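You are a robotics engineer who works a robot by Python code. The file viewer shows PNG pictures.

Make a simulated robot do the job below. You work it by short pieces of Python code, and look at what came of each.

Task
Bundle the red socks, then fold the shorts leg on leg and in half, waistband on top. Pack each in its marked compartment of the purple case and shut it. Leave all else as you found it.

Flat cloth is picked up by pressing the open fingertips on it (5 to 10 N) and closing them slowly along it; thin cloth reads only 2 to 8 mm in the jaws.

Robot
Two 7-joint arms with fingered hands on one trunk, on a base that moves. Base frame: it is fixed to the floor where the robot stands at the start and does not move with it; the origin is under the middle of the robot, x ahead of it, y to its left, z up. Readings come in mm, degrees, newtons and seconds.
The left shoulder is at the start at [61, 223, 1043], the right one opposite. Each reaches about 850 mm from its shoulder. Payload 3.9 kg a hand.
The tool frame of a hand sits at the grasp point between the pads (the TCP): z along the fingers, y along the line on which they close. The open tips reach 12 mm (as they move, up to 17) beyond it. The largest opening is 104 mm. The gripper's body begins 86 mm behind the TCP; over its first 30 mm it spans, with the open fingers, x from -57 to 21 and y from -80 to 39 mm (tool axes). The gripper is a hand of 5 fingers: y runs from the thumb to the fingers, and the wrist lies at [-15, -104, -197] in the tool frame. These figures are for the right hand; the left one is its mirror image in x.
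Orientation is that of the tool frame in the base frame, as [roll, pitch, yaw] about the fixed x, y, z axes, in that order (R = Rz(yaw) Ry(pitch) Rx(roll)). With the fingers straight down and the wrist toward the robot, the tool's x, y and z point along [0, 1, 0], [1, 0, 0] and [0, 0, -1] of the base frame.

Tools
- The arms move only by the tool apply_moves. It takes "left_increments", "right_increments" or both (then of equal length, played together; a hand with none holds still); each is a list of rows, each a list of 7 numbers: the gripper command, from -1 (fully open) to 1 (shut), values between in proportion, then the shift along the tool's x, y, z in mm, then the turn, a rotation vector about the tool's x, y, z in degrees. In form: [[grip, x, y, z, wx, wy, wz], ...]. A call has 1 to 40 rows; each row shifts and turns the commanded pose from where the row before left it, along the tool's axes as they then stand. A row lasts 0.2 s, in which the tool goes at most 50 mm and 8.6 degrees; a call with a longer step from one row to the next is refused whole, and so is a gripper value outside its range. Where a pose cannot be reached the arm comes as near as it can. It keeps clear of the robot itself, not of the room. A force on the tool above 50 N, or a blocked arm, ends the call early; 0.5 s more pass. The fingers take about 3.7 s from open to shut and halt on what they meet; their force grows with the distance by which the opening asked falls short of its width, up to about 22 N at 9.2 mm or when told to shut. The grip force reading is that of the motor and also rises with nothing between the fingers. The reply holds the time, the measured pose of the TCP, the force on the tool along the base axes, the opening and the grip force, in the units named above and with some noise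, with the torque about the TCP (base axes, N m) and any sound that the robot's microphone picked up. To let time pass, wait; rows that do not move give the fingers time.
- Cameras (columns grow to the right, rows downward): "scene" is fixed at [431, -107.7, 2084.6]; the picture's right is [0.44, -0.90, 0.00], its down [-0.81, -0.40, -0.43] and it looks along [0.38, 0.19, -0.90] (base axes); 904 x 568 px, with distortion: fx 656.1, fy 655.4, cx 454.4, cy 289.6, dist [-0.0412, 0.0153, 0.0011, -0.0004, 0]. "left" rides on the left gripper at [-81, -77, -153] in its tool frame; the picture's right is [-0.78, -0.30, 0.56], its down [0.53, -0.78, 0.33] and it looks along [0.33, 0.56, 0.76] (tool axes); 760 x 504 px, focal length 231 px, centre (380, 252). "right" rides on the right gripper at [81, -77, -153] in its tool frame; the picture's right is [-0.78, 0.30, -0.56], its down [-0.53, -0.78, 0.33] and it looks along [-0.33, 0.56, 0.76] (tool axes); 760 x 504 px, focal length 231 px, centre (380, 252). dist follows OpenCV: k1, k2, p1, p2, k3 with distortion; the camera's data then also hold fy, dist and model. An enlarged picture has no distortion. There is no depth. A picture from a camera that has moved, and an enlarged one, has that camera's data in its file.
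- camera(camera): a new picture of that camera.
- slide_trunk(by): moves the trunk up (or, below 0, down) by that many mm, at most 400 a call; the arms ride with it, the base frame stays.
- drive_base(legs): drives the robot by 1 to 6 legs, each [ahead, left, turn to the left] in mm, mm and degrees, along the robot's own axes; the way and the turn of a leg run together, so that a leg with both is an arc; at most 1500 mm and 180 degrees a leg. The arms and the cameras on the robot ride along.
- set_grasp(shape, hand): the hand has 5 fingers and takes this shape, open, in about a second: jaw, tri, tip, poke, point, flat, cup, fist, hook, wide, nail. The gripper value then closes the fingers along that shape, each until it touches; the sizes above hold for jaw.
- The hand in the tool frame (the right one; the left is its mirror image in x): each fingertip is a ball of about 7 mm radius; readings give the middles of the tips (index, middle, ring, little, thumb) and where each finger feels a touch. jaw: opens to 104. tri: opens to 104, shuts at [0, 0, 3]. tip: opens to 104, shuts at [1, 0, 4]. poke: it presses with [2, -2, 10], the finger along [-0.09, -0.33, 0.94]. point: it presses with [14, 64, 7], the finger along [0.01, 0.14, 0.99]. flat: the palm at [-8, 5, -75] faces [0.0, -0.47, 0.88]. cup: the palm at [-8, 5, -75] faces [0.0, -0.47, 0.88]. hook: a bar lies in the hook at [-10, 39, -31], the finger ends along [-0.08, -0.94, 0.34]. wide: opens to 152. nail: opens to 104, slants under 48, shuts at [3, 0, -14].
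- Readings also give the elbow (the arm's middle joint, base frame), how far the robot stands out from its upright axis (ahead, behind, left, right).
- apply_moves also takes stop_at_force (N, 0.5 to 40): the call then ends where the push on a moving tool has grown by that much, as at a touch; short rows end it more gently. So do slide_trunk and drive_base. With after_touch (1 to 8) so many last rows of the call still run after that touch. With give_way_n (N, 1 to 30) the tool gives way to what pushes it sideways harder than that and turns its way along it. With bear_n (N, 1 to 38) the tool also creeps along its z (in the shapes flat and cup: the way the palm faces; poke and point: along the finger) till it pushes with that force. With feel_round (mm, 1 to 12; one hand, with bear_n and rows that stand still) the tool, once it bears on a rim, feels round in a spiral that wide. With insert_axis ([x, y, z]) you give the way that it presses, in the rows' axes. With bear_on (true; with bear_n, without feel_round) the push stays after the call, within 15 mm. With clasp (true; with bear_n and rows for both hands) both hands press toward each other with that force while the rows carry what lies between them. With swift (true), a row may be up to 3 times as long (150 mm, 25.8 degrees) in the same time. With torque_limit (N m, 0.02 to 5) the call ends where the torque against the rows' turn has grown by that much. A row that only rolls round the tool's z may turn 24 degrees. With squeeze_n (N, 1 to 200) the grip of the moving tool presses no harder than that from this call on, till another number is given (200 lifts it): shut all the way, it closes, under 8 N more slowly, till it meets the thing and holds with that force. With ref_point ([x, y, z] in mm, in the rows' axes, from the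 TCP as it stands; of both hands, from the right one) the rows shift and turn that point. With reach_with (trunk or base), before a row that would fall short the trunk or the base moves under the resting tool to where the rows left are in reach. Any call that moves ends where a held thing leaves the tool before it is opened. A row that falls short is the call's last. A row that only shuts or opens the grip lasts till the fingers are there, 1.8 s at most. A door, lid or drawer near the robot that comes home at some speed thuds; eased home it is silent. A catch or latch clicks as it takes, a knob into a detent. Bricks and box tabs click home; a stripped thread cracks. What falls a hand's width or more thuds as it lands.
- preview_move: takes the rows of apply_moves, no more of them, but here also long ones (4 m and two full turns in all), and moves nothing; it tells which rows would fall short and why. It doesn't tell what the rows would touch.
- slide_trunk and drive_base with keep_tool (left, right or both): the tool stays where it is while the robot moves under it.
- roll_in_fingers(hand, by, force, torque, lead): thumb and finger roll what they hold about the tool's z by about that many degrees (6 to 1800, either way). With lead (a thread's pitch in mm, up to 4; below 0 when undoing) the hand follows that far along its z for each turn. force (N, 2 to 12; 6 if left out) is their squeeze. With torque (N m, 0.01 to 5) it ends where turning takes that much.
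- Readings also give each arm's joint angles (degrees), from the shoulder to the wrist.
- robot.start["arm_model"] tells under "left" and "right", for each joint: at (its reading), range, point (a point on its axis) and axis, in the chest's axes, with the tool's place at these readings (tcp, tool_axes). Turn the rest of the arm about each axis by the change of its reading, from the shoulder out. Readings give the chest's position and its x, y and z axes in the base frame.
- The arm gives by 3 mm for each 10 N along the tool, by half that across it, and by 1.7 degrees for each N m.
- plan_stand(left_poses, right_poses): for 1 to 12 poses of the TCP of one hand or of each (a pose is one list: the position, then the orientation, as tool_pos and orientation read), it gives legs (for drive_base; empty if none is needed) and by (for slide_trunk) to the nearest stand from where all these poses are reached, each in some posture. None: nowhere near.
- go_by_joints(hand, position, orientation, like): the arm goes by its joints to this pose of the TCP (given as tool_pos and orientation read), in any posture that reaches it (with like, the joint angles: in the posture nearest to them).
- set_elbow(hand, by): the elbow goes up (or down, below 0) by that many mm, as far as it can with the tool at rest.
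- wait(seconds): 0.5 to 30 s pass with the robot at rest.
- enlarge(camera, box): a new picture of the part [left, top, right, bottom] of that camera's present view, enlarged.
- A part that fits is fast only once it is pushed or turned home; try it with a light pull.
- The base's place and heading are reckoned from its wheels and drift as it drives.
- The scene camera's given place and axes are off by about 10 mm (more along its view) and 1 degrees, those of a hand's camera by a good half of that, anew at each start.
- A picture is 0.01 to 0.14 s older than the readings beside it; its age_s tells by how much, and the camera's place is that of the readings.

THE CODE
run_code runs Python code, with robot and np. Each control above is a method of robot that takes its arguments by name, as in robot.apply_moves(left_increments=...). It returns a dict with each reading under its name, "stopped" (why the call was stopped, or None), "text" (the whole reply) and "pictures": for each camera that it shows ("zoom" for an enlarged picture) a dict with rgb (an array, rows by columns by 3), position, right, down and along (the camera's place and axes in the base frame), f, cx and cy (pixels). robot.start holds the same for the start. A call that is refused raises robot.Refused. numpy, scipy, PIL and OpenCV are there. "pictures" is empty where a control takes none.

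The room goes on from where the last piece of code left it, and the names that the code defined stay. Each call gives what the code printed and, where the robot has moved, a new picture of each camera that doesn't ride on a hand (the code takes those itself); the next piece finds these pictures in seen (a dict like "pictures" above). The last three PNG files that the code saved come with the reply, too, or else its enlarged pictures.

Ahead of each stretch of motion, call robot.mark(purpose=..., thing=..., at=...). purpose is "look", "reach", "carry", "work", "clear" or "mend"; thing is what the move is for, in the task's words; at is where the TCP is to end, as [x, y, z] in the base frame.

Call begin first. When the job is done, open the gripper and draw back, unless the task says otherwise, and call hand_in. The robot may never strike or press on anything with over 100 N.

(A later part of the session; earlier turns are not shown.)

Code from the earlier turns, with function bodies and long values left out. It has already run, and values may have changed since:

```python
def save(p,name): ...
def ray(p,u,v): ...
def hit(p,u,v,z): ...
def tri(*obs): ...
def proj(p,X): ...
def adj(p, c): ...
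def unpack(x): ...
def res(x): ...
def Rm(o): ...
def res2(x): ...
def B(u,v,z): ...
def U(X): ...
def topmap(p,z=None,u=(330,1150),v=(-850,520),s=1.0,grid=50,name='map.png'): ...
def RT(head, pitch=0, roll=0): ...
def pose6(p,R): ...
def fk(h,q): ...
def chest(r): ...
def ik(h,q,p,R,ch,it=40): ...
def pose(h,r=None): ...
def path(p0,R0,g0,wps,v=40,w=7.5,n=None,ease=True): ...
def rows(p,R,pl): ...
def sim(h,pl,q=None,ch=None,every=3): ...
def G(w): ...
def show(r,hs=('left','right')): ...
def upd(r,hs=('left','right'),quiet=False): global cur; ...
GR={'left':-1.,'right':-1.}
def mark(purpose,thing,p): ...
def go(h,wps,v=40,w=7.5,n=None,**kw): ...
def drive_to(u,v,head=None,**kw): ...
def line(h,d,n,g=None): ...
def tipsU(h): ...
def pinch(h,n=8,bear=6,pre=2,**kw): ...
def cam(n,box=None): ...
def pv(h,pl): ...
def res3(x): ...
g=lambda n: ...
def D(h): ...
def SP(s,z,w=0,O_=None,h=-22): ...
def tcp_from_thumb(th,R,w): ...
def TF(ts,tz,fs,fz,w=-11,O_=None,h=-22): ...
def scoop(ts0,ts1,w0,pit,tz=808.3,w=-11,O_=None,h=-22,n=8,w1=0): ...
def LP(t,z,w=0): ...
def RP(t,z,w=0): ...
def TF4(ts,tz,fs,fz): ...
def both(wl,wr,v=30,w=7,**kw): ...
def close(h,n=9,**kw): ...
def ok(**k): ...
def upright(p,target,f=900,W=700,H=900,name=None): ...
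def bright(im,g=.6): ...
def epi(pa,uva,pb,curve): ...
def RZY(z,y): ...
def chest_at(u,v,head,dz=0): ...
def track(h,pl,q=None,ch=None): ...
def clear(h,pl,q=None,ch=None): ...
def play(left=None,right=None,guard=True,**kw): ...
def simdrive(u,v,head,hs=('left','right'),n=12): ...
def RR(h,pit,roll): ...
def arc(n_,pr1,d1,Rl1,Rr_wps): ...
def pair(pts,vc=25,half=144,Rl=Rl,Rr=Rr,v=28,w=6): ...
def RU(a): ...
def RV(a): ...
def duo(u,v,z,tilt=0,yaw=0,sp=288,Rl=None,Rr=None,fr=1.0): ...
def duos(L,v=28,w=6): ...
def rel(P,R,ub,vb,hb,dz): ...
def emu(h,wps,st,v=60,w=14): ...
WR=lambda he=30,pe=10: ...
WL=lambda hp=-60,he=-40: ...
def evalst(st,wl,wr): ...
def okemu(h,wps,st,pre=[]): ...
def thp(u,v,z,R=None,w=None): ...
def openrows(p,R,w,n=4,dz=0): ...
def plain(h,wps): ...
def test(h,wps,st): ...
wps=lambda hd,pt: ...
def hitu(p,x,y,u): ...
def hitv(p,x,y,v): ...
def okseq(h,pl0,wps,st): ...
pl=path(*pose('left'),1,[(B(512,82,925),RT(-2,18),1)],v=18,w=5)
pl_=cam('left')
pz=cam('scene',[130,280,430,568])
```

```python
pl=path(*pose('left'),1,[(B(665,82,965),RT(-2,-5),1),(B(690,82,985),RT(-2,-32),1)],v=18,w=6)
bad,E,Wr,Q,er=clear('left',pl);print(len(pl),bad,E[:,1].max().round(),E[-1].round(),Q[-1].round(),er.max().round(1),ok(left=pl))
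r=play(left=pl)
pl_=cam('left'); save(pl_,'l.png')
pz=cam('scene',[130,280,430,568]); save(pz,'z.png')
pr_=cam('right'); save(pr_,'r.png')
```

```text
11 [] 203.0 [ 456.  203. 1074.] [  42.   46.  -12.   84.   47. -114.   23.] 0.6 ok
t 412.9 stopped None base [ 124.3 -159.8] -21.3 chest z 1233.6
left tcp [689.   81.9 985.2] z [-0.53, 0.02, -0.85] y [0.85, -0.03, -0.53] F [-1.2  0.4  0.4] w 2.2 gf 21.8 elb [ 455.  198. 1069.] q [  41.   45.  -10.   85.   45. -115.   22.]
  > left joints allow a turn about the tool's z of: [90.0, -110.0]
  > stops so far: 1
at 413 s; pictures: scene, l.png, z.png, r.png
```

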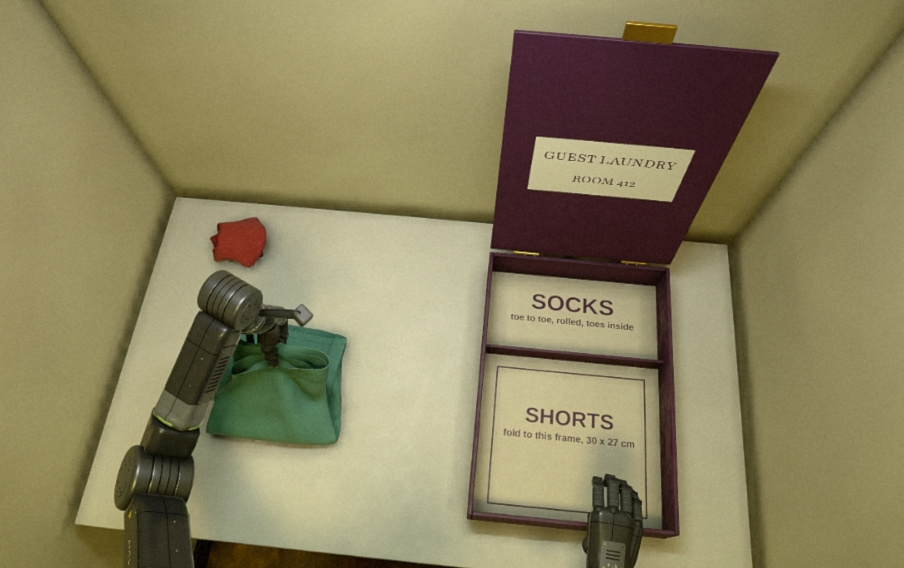

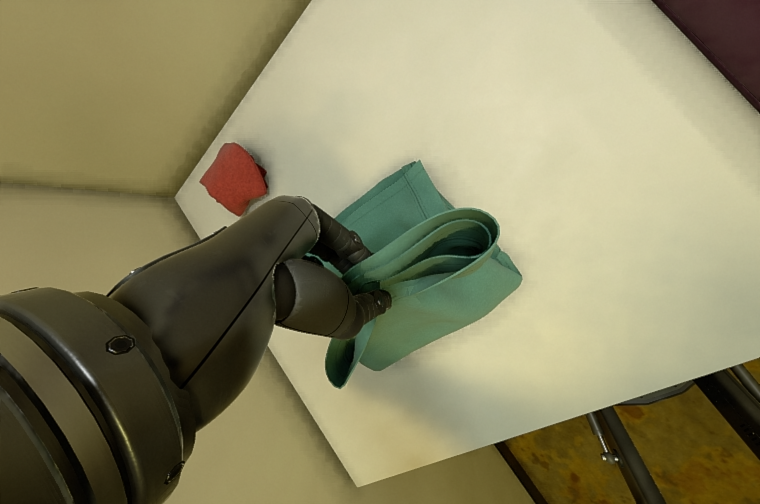

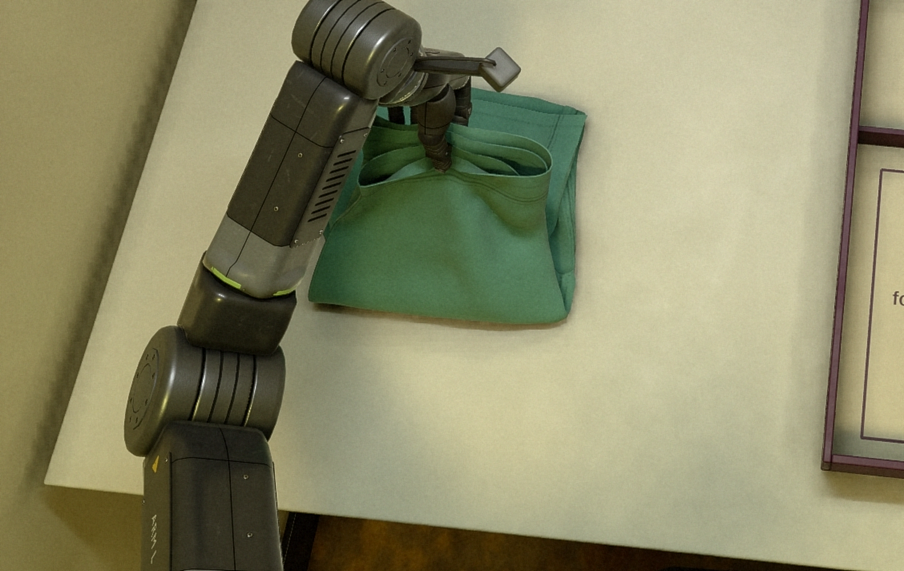

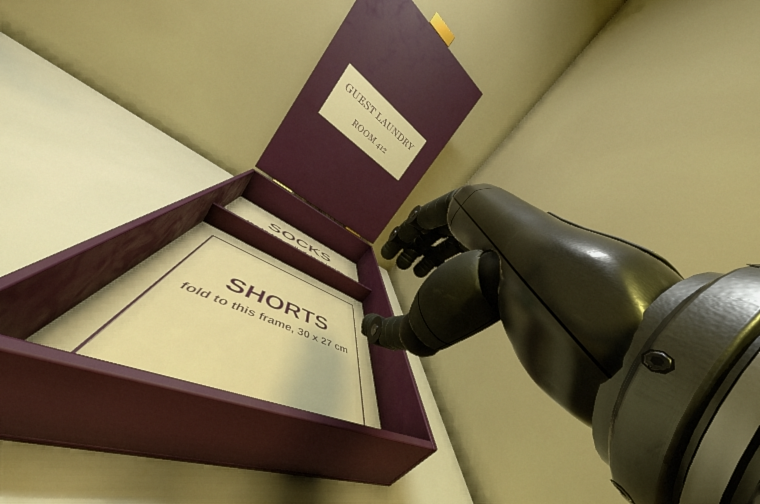

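```python
topmap(pz,z=812,u=(500,900),v=(-120,400),s=1.5)
for pe in (-32,-28,-24):
    pl=path(*pose('left'),1,[(B(735,83,945),RT(-1,(-32+pe)/2),1),(B(770,84,890),RT(0,pe),1),(B(784,84,845),RT(0,pe),1)],v=20,w=6)
    pl2=pl+path(*pl[-1],[(B(800,84,850),RT(0,pe),1),(B(806,84,880),RT(0,pe),1),(B(800,90,920),RT(0,pe+10),1)],v=20)
    bad,E,Wr,Q,er=clear('left',pl2);print(pe,len(pl),bad,E[:,1].max().round(),Q[len(pl)-1].round(),Q[:,3].min().round(),er.max().round(1),ok(left=pl2))
```

```text
-32 11 [] 197.0 [ 54.  33. -21.  38.  35. -85.   7.] 25.0 0.3 ok
-28 11 [] 197.0 [ 49.  35. -19.  47.  35. -84.  10.] 38.0 0.3 ok
-24 11 [] 197.0 [ 44.  36. -17.  54.  35. -83.  12.] 47.0 0.3 ok
at 413 s; pictures: scene, map.png
```

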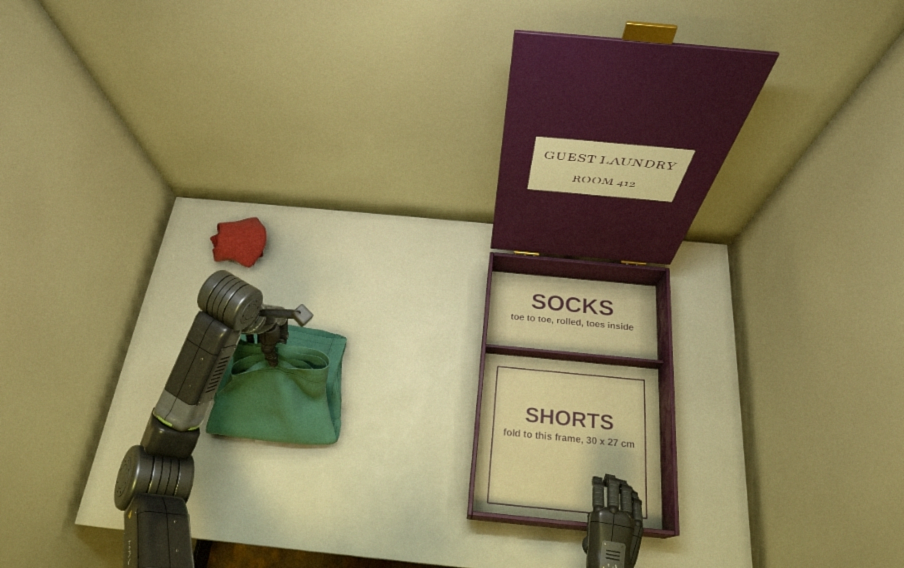

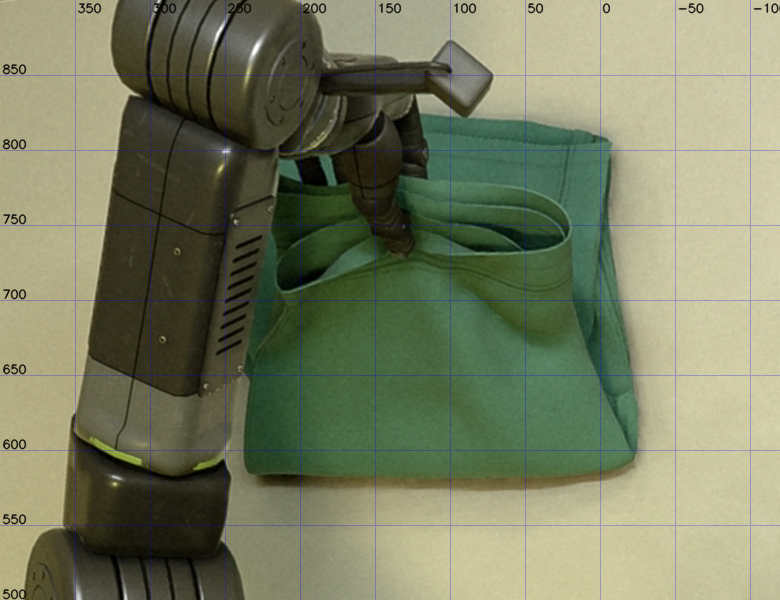

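```python
pe=-31
pl=path(*pose('left'),1,[(B(730,83,945),RT(-1,-32),1),(B(765,84,890),RT(0,pe),1),(B(779,84,845),RT(0,pe),1)],v=20,w=6)
r=play(left=pl)
pl_=cam('left'); save(pl_,'l.png')
pz=cam('scene',[160,270,400,480]); save(pz,'z.png')
zB=cam('left',[280,150,600,430]); save(zB,'zB.png')
```

```text
t 416.1 stopped None base [ 124.3 -159.8] -21.3 chest z 1233.6
left tcp [779.   83.6 845.3] z [-0.52, -0.0, -0.86] y [0.86, -0.0, -0.52] F [-1.   0.3  0.9] w 2.6 gf 21.9 elb [ 491.  140. 1081.] q [ 52.  36. -26.  43.  41. -85.  10.]
  > left joints allow a turn about the tool's z of: [30.0, -50.0]
  > stops so far: 1
at 417 s; pictures: scene, l.png, z.png, zB.png
```

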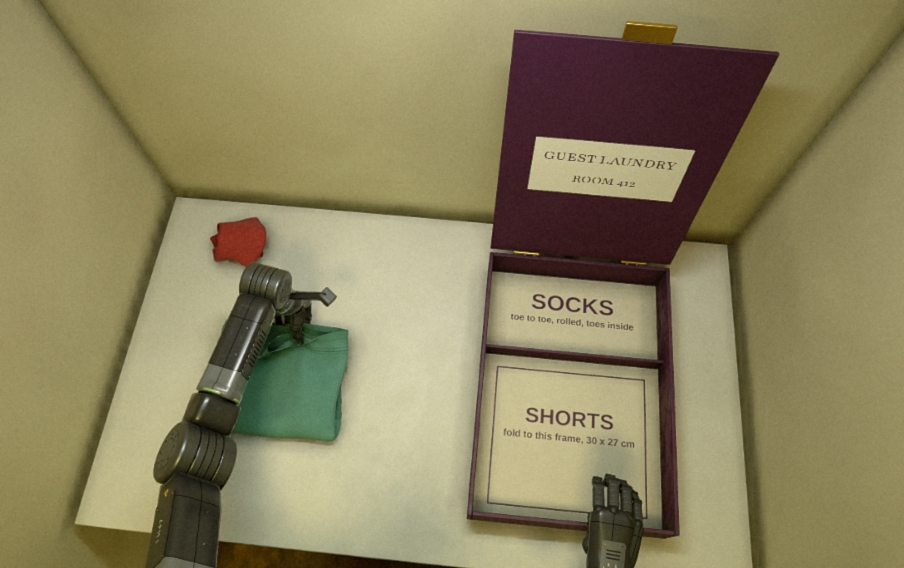

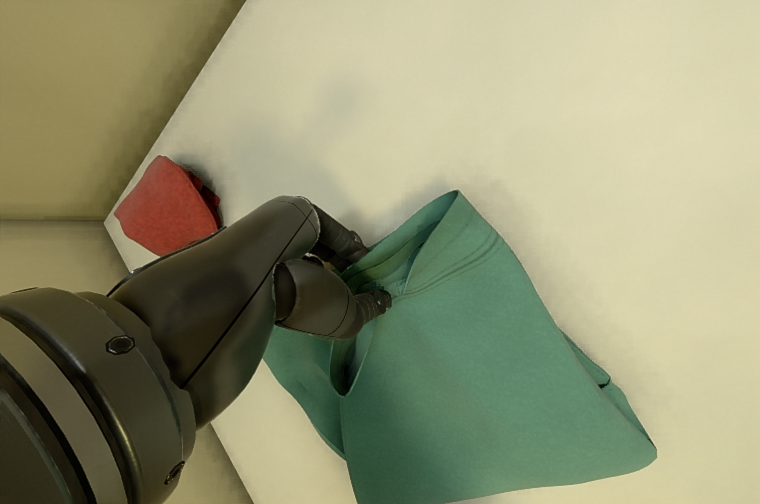

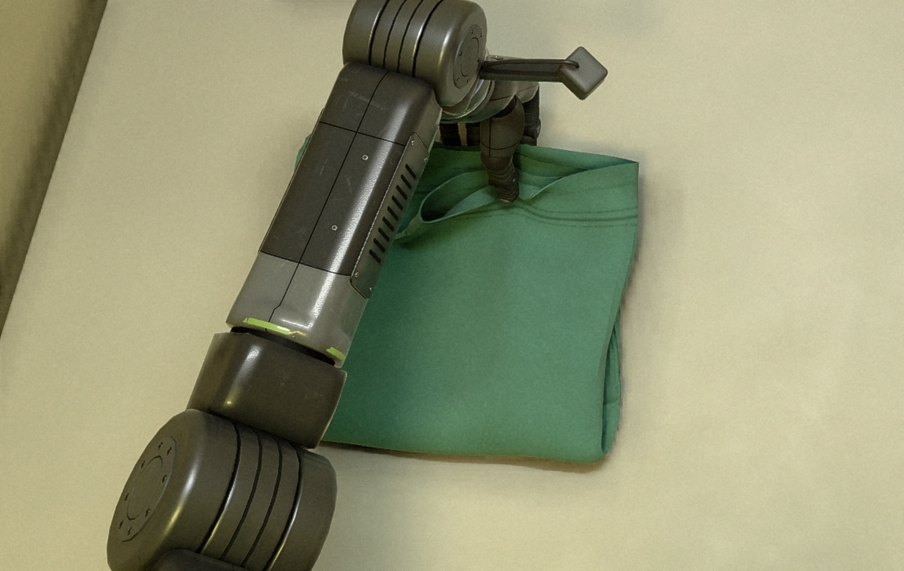

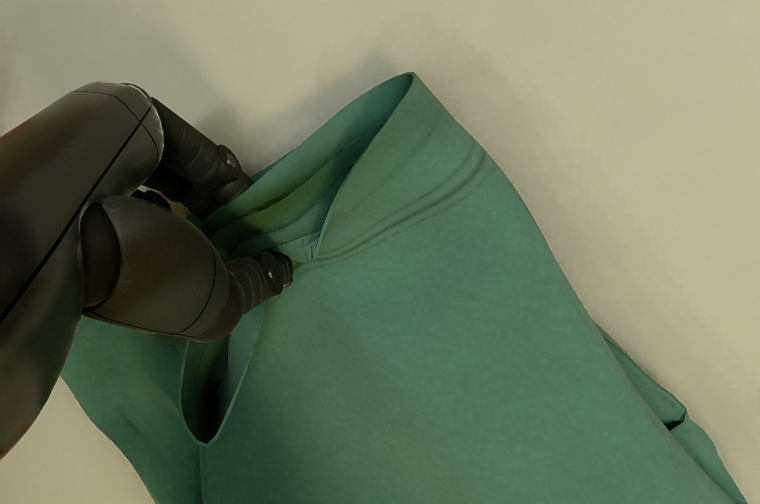

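```python
for nm,q,z in (('waist R',(638,162),830),('fold R',(600,462),812),('fold L',(330,440),812),('waist far',(440,148),860)): print(nm,U(hit(pz,*q,z)).round())
p0,R0=pose('left')
pl=[(p0+D(0)*(2*(i+1))+np.array([0,0,1.5*(i+1)]),R0,1+(G(34)-1)*(i+1)/5) for i in range(5)]
pl+=path(*pl[-1],[(B(802,84,860),RT(0,-30),G(42)),(B(808,84,885),RT(0,-26),G(50)),(B(790,100,960),RT(4,-5),G(75)),(B(745,150,960),RT(10,8),G(104))],v=26,w=6)
bad,E,Wr,Q,er=clear('left',pl);print(len(pl),bad,E[:,1].max().round(),Q[-1].round(),Q[:,3].min().round(),er.max().round(1),ok(left=pl))
```

```text
waist R [818. -10. 830.]
fold R [594. -17. 812.]
fold L [591. 179. 812.]
waist far [804. 132. 860.]
15 [] 299.0 [  9.  62.  -3. 104.  32. -71.  47.] 35.0 0.3 ok
at 419 s; pictures: scene
```

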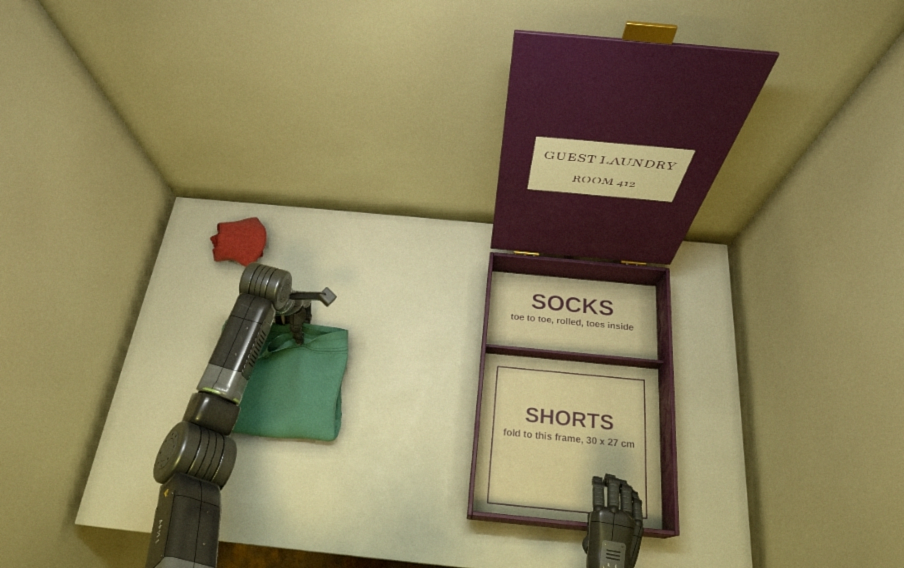

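```python
pl=pl[:5]
pl+=path(*pl[-1],[(B(802,84,860),RT(0,-30),G(42)),(B(808,86,888),RT(1,-25),G(52)),(B(822,160,935),RT(10,-5),G(80)),(B(835,245,935),RT(18,6),G(104))],v=26,w=6)
bad,E,Wr,Q,er=clear('left',pl);print(len(pl),bad,E[:,1].max().round(),Q[-1].round(),Q[:,3].min().round(),er.max().round(1),ok(left=pl))
mark('clear','shorts',pl[-1][0])
r=play(left=pl)
pl_=cam('left'); save(pl_,'l.png')
pz=cam('scene',[160,200,400,480]); save(pz,'z.png')
topmap(pz,z=815,u=(540,900),v=(-100,350),s=1.8)
```

```text
16 [] 261.0 [ 30.  57. -11.  71.  33. -62.  33.] 35.0 0.3 ok
t 422.6 stopped None base [ 124.3 -159.8] -21.3 chest z 1233.6
left tcp [834.5 246.2 935.5] z [0.1, 0.03, -0.99] y [0.95, 0.31, 0.1] F [-0.2 -0.2 -0.4] w 97.9 gf 0.1 elb [ 413.  258. 1081.] q [ 29.  56.  -9.  71.  32. -62.  32.]
  > left joints allow a turn about the tool's z of: [70.0, -90.0]
  > stops so far: 1
at 423 s; pictures: scene, l.png, z.png, map.png
```

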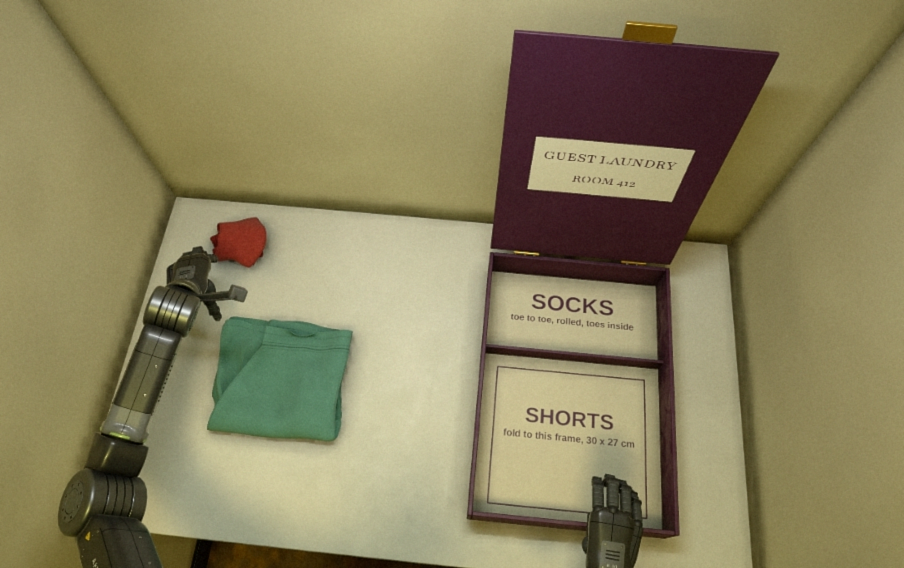

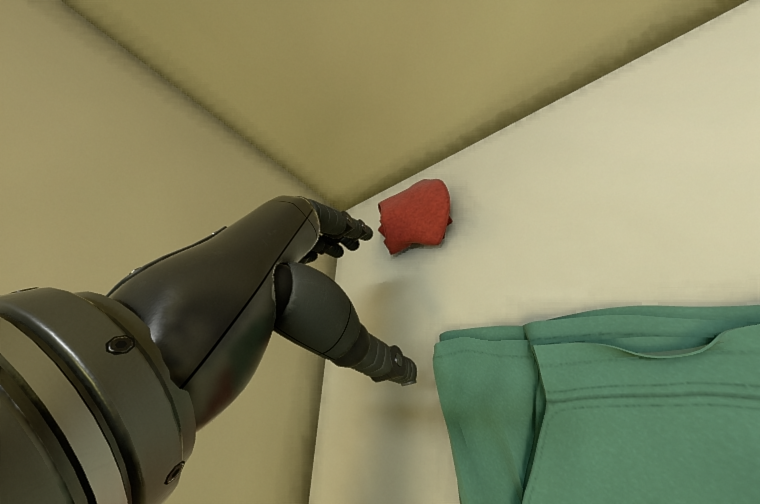

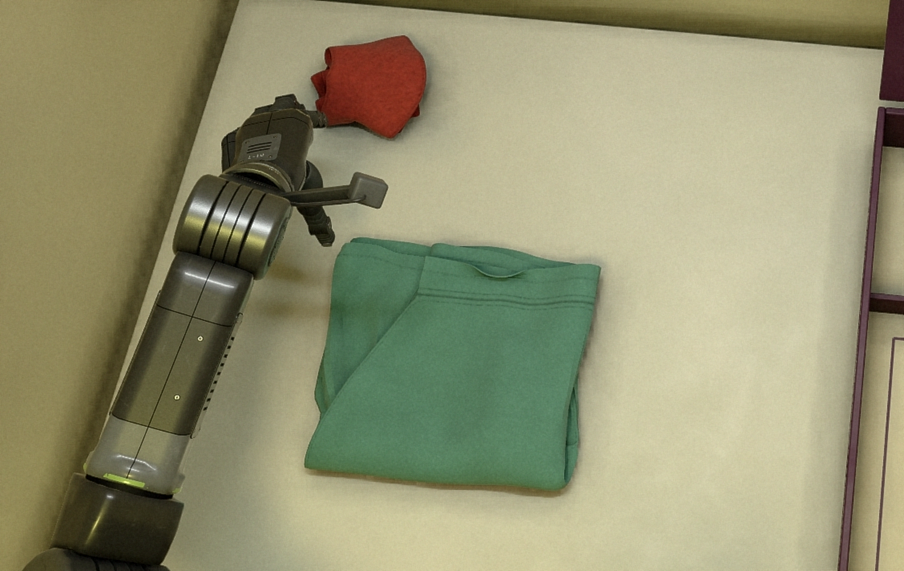

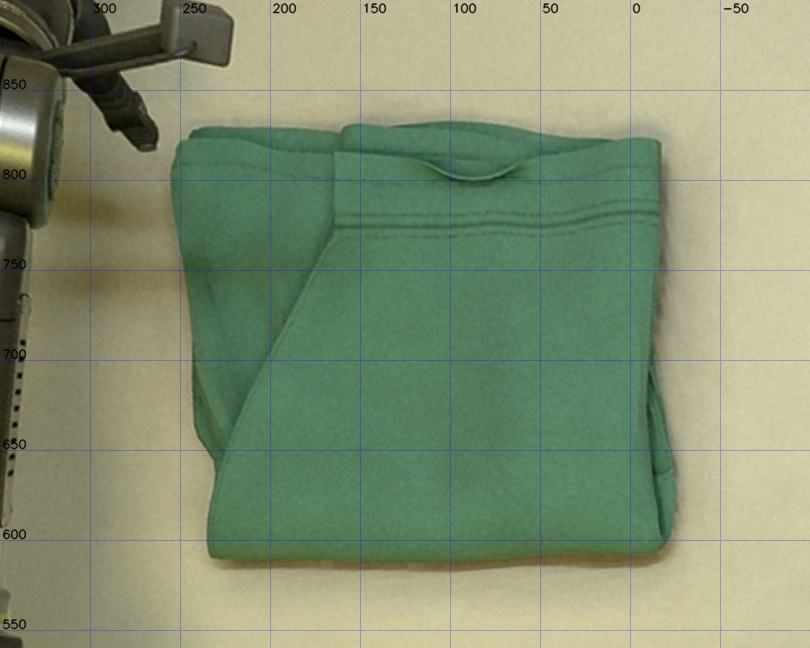

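```python
zS=cam('left',[360,160,480,270]); save(zS,'zS.png')
sS=cam('scene',[195,200,295,280]); save(sS,'sS.png')
topmap(sS,z=835,u=(920,1100),v=(180,370),s=4,grid=20)
for nm,a_,b_ in []: pass
```

```text
at 425 s; pictures: zS.png, sS.png, map.png
```

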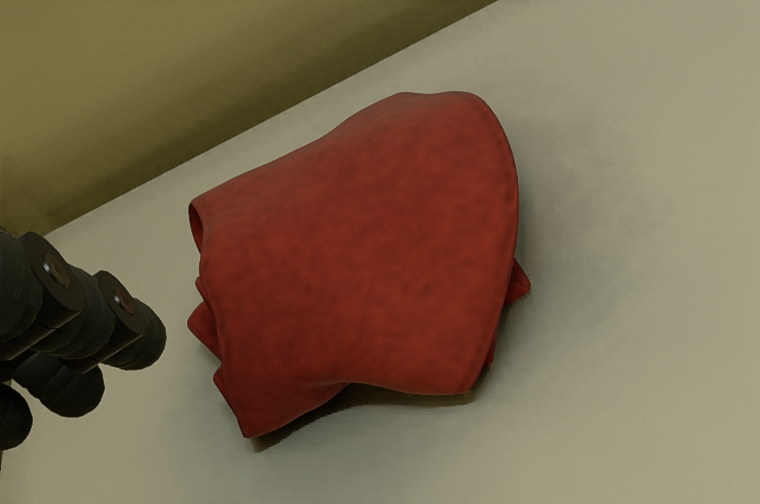

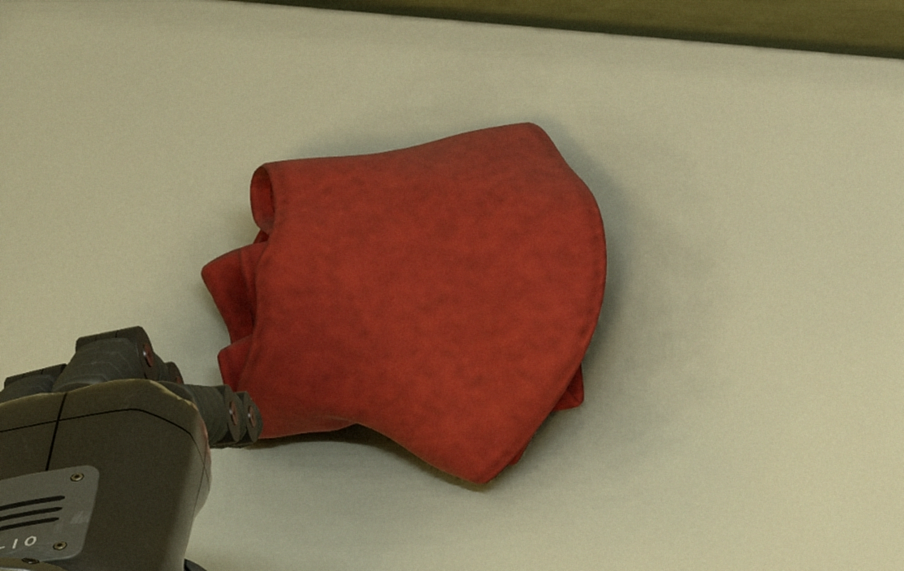

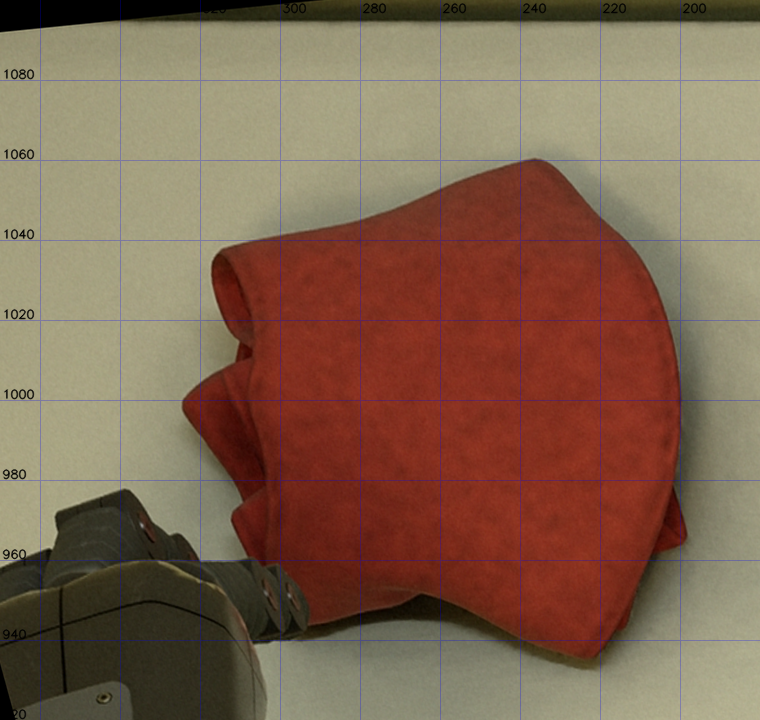

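```python
for nm,a_,b_ in [('far-left',(262,168),(192,204)),('far-right',(530,124),(402,93)),('near-right',(485,483),(470,393)),('notch',(357,424),(348,382)),('left tip',(203,272),(188,324)),('right tip',(582,404),(530,290)),('left low',(220,352),(215,378))]:
    X,e=tri((sS,*a_),(zS,*b_)); print(nm,U(X).round(1),e.round(1))
simdrive(262,-190,-28,hs=('left',))
```

```text
far-left [1023.1  310.7  855.4] [5.4 5.4]
far-right [1073.3  248.7  812.2] [3.5 3.5]
near-right [972.3 256.3 759. ] [4.9 4.9]
notch [964.3 281.5 805.6] [4.5 4.5]
left tip [998.  331.8 828.8] [6. 6.]
right tip [999.5 227.5 767.8] [4.2 4.2]
left low [970.3 319.3 829.5] [6.2 6.2]
left [] elbow v [268. 285. 299. 304. 300. 293.] end [ 420.  289. 1075.] [-35.  53.  45. 105.  37. -65.  38.] err 0.0
at 425 s; pictures: none, as the robot has not moved
```

```python
mark('reach','red socks',B(965,266,838))
r=drive_to(262,-190,-28,keep_tool='left')
Rs=RT(6,28)
pl=path(*pose('left'),GR['left'],[thp(893,257,865,RT(9,22),96),thp(928,262,812,Rs,96)],v=28,w=6)
bad,E,Wr,Q,er=clear('left',pl);print(len(pl),bad,E[:,1].max().round(),E[-1].round(),Wr[-1].round(),Q[-1].round(),er.max().round(1),ok(left=pl))
r=play(left=pl)
print(tipsU('left'))
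zS=cam('left',[300,170,520,400]); save(zS,'zS.png')
sS=cam('scene',[170,180,310,300]); save(sS,'sS.png')
```

```text
t 428.9 stopped None base [ 264.  -185.6] -27.5 chest z 1234.3
left tcp [832.2 248.5 935.6] z [0.1, 0.04, -0.99] y [0.94, 0.31, 0.11] F [-0.1 -0.2 -0.7] w 97.9 gf 0.0 elb [ 417.  283. 1070.] q [-34.  52.  45. 106.  36. -66.  37.]
right tcp [ 603.2 -548.3 1010.2] z [0.6, -0.12, -0.79] y [0.78, -0.15, 0.61] F [-0.6  0.2  0.4] w 46.7 gf 0.1 elb [ 142. -680. 1080.] q [ 32.  58. -52. 131.  -5. -49.  68.]
  > stops so far: 1
9 [] 286.0 [ 498.  243. 1043.] [790. 263. 966.] [ -6.  54.  11.  63.  35. -13.  23.] 0.3 ok
t 431.9 stopped None base [ 264.  -185.6] -27.5 chest z 1234.3
left tcp [976.9 266.8 840.3] z [0.46, 0.05, -0.89] y [0.88, 0.1, 0.46] F [ 0.7 -0.2 -1.9] w 95.4 gf 0.0 elb [ 498.  239. 1042.] q [ -6.  53.  12.  64.  36. -14.  21.]
  > left joints allow a turn about the tool's z of: [10.0, -130.0]
  > stops so far: 1
[[1026.6  266.9  861.8]
 [1027.   283.7  862.7]
 [1022.7  300.3  866.9]
 [1011.1  313.8  879.5]
 [ 928.4  261.8  813.1]]
at 432 s; pictures: scene, zS.png, sS.png
```

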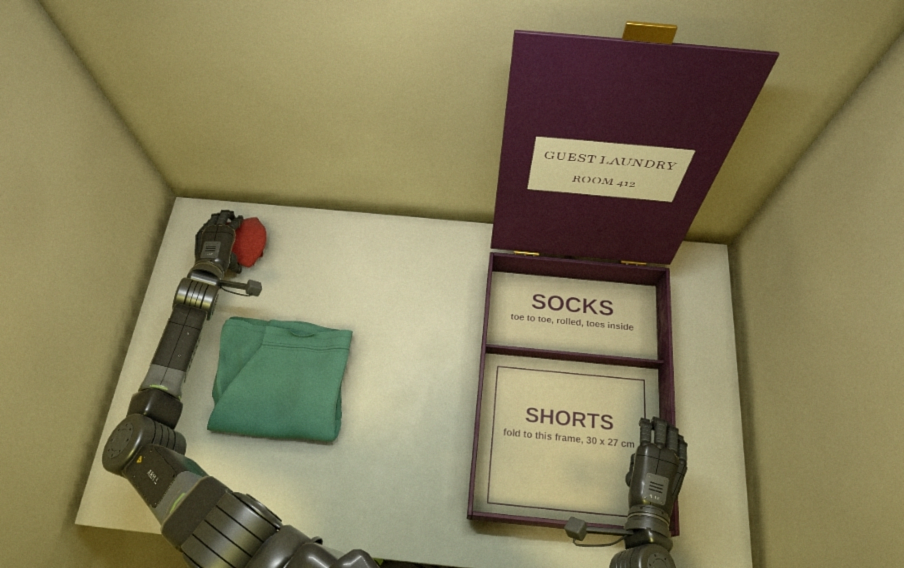

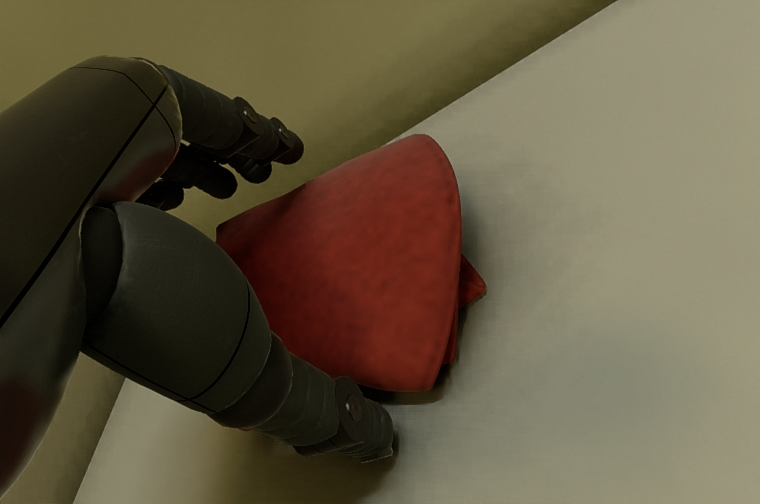

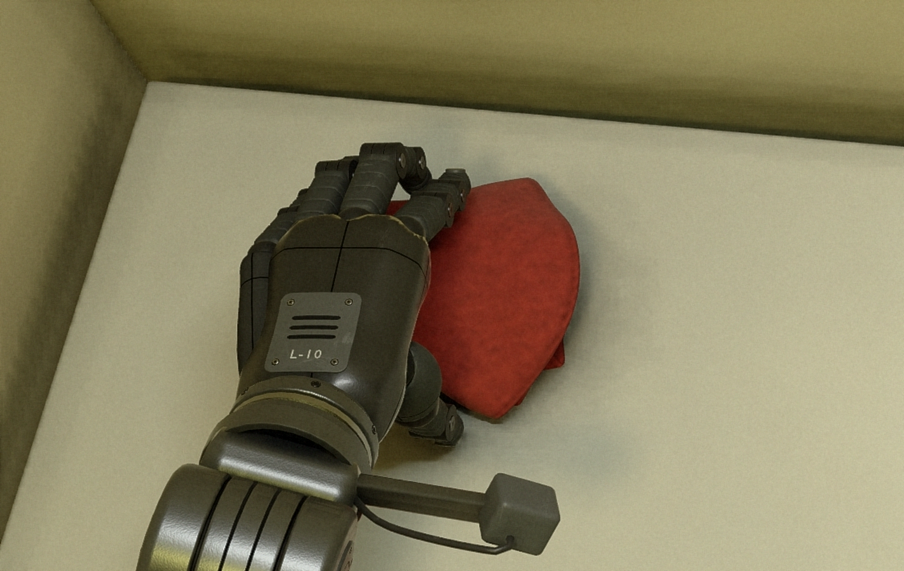

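```python
Rs=RT(6,46)
pl=path(*pose('left'),GR['left'],[thp(934,263,811,RT(6,38),78),thp(943,265,808.8,Rs,62)],v=12,w=4,ease=False)
pl+=path(*pl[-1],[thp(968,268,808.6,Rs,58)],v=7,w=4,ease=False)
bad,E,Wr,Q,er=clear('left',pl);print(len(pl),bad,E[:,1].max().round(),E[-1].round(),Wr[-1].round(),Q[-1].round(),er.max().round(1),ok(left=pl))
r=play(left=pl)
print(tipsU('left'))
zS=cam('left',[300,170,520,400]); save(zS,'zS.png')
sS=cam('scene',[170,180,310,300]); save(sS,'sS.png')
```

```text
9 [] 234.0 [ 498.  202. 1001.] [777. 263. 899.] [-0. 44. 16. 53. 25. 11. 19.] 0.0 ok
t 434.2 stopped None base [ 264.  -185.6] -27.5 chest z 1234.3
left tcp [991.8 270.2 838.2] z [0.72, 0.07, -0.69] y [0.69, 0.07, 0.72] F [ 2.  -0.5 -3.3] w 55.4 gf 0.1 elb [ 498.  203. 1004.] q [-1. 44. 16. 53. 26. 11. 18.]
  > left joints allow a turn about the tool's z of: [60.0, -110.0]
  > stops so far: 1
[[1019.9  267.9  860.9]
 [1016.8  283.5  861.6]
 [1014.2  299.9  864.8]
 [1005.3  314.6  873.7]
 [ 970.1  268.1  810.2]]
at 434 s; pictures: scene, zS.png, sS.png
```

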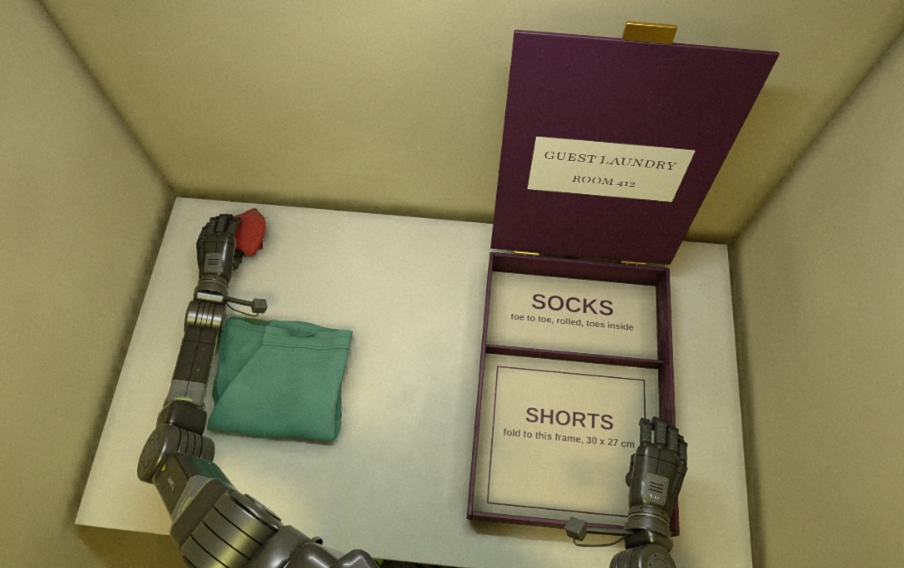

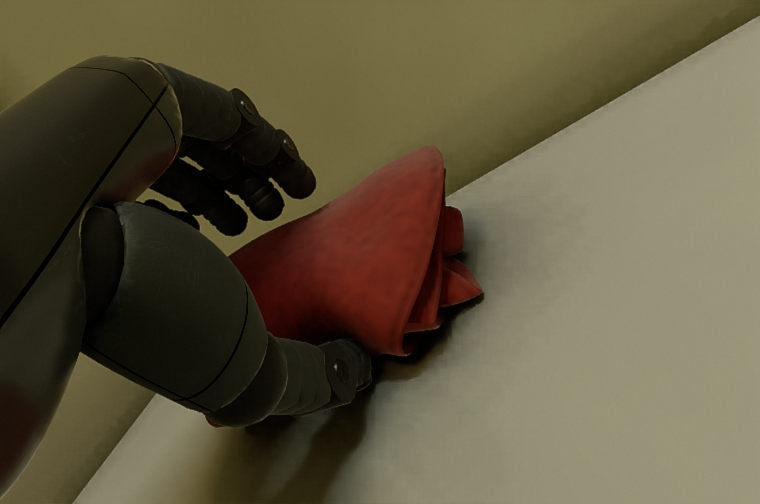

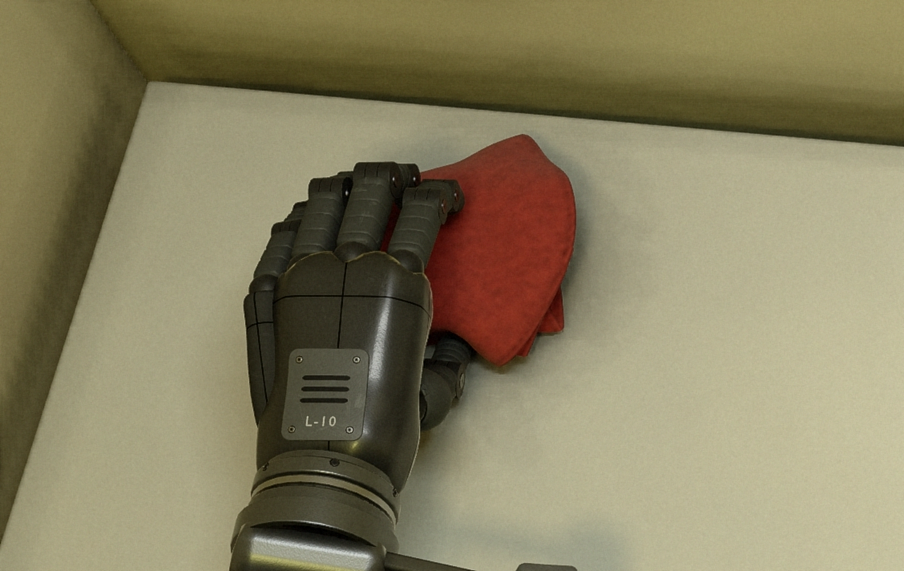

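```python
O2=B(970,268,0)
W=[TF(2,808.8,52,849,0,O2,6),TF(12,808.6,52,842,0,O2,6),TF(22,808.6,51,836,0,O2,6),TF(29,809,49,831,0,O2,6)]
pl=path(*pose('left'),GR['left'],W,v=5,w=3,n=11,ease=False)
for p,R,g in pl[::2]: print(U(p).round(),round(g,2))
bad,E,Wr,Q,er=clear('left',pl);print(len(pl),bad,er.max().round(1),ok(left=pl))
r=play(left=pl)
print(tipsU('left'))
zS=cam('left',[300,170,520,400]); save(zS,'zS.png')
sS=cam('scene',[170,180,310,300]); save(sS,'sS.png')
```

```text
[992. 270. 837.] -0.08
[993. 270. 834.] 0.0
[996. 271. 830.] 0.13
[1001.  271.  827.] 0.35
[1005.  272.  824.] 0.56
[1006.  272.  822.] 0.72
11 [] 0.3 ok
t 437.1 stopped None base [ 264.  -185.6] -27.5 chest z 1234.4
left tcp [1006.1  271.4  822.4] z [0.73, 0.08, -0.68] y [0.67, 0.07, 0.74] F [ 2.3 -0.7 -2. ] w 19.5 gf 16.1 elb [ 526.  189. 1009.] q [ 7. 45.  8. 42. 26. 18. 20.]
  > left joints allow a turn about the tool's z of: [40.0, -170.0]
  > stops so far: 1
[[1022.2  267.   833.7]
 [1021.2  284.3  834. ]
 [1013.9  300.1  831.9]
 [1003.4  314.2  841.6]
 [1002.3  269.2  817.5]]
at 438 s; pictures: scene, zS.png, sS.png
```

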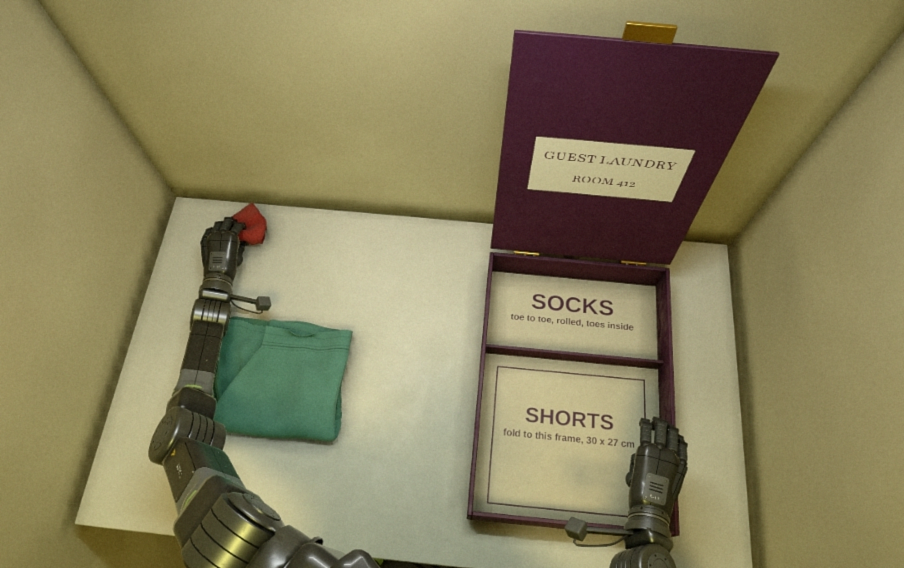

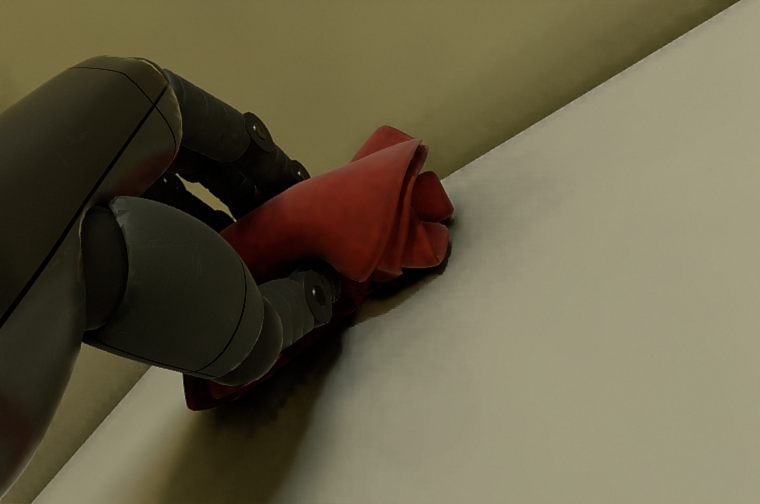

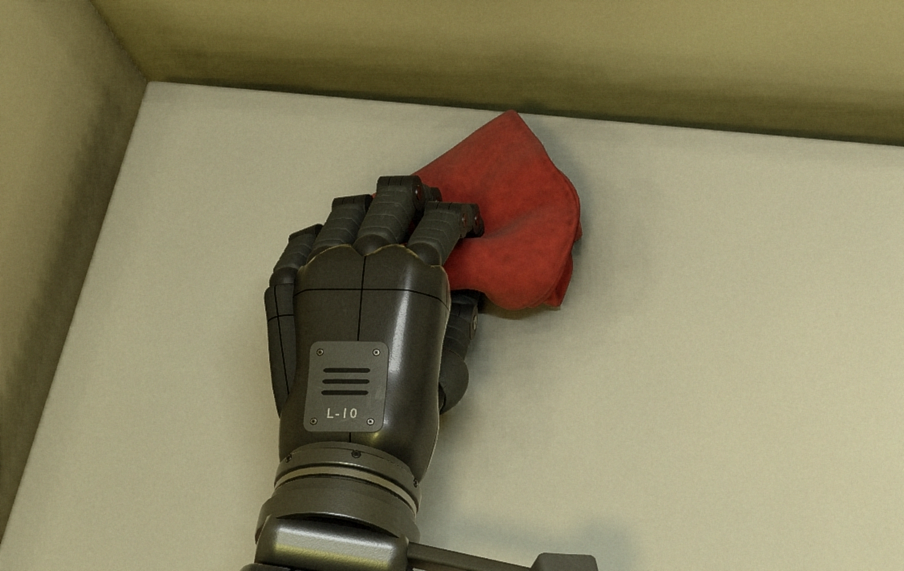

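```python
p0,R0=pose('left')
pl=[(p0,R0,1.)]+path(p0,R0,1.,[(B(1000,266,860),R0,1),(B(985,235,915),RT(-4,48),1)],v=16,w=4)
bad,E,Wr,Q,er=clear('left',pl);print(len(pl),bad,er.max().round(1),ok(left=pl))
mark('carry','red socks',B(897,-455,835))
r=play(left=pl)
zS=cam('left',[300,170,520,400]); save(zS,'zS.png')
sS=cam('scene',[170,170,330,300]); save(sS,'sS.png')
pr_=cam('right'); save(pr_,'r.png')
```

```text
10 [] 0.2 ok
t 440.5 stopped None base [ 264.  -185.6] -27.5 chest z 1234.3
left tcp [984.7 234.9 914.4] z [0.74, -0.05, -0.67] y [0.67, -0.04, 0.75] F [ 2.1 -0.4 -3.5] w 14.1 gf 22.1 elb [ 476.  250. 1042.] q [-13.  53.  17.  70.  31.   8.  24.]
  > left joints allow a turn about the tool's z of: [270.0, -250.0]
  > stops so far: 1
at 441 s; pictures: scene, zS.png, sS.png, r.png
```

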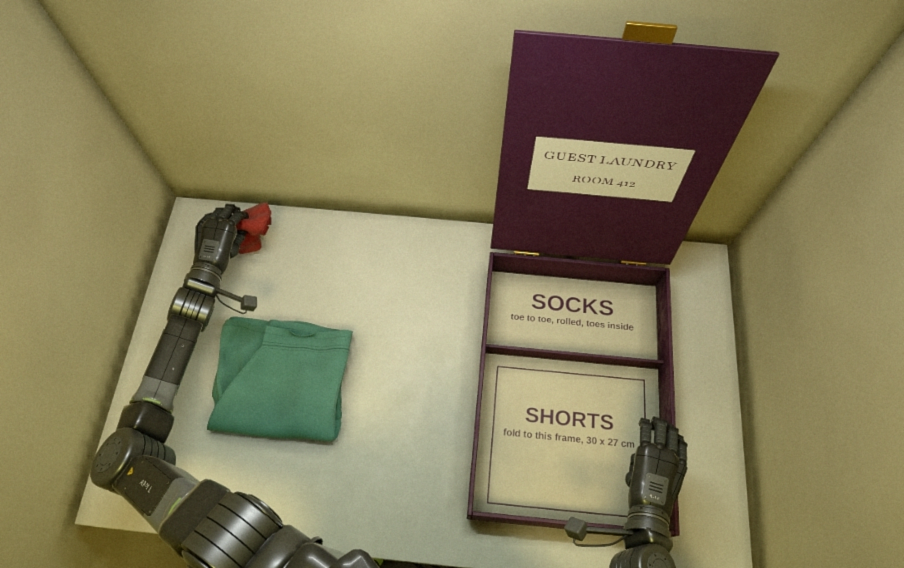

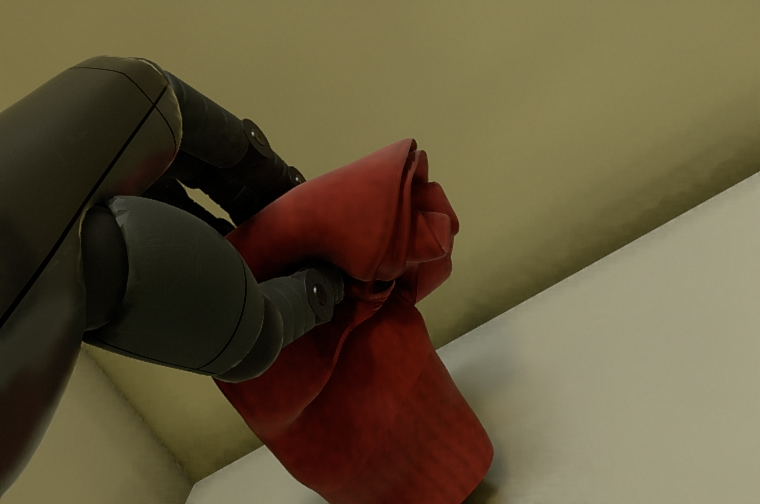

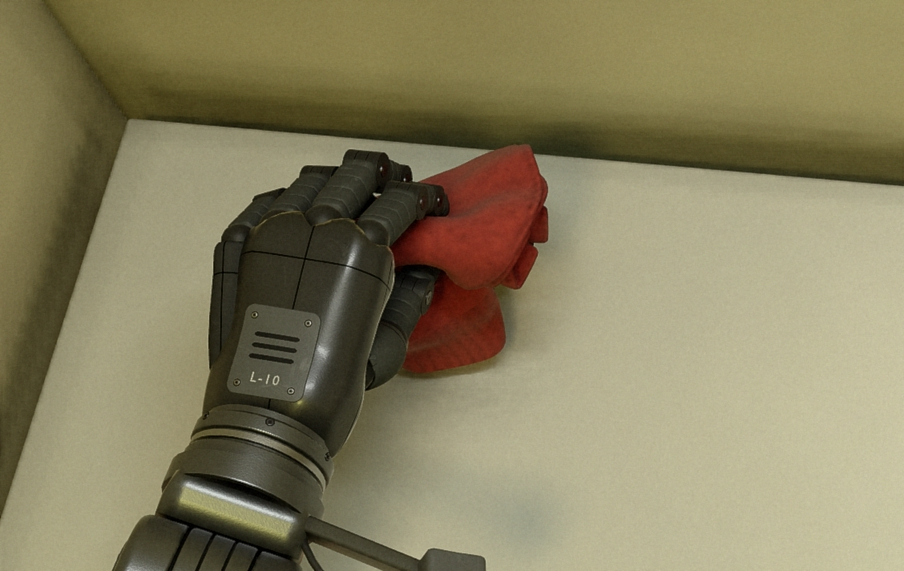

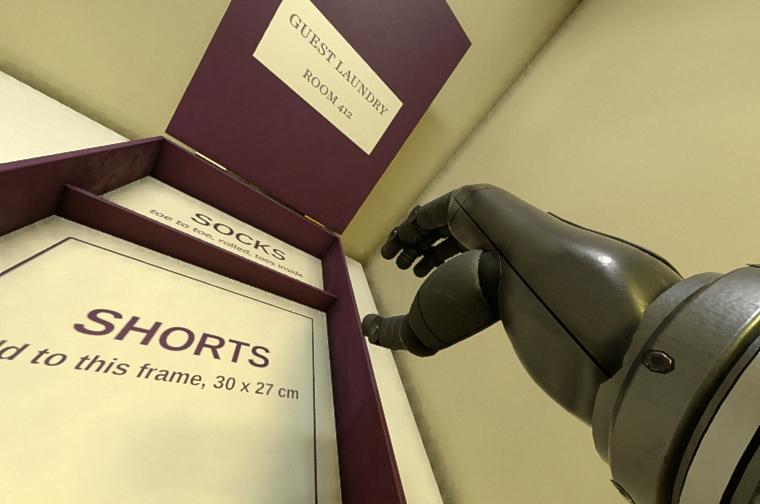

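```python
pl=path(*pose('left'),1.,[(B(945,195,985),RT(-18,44),1),(B(865,60,1025),RT(-45,38),1)],v=34,w=6)
bad,E,Wr,Q,er=clear('left',pl);print(len(pl),bad,E[:,1].max().round(),Q[-1].round(),er.max().round(1),ok(left=pl))
st=(266,-222,-40,0)
wps=[(B(895,-330,1025),RT(-78,33),1),(B(897,-545,1000),RT(-85,30),1),(B(897,-555,925),RT(-85,30),1),(B(897,-470,838),RT(-85,30),1),(B(897,-440,850),RT(-85,25),1),(B(890,-430,950),RT(-80,25),1)]
print(okseq('left',pl,wps,st))
```

```text
10 [] 321.0 [-65.  72.  52. 102. -20.  20.  94.] 0.3 ok
(30, 'ok', array([-65., 146.,  16.,  78.,  81.,  32.,  36.]), np.float64(311.0))
at 444 s; pictures: scene
```

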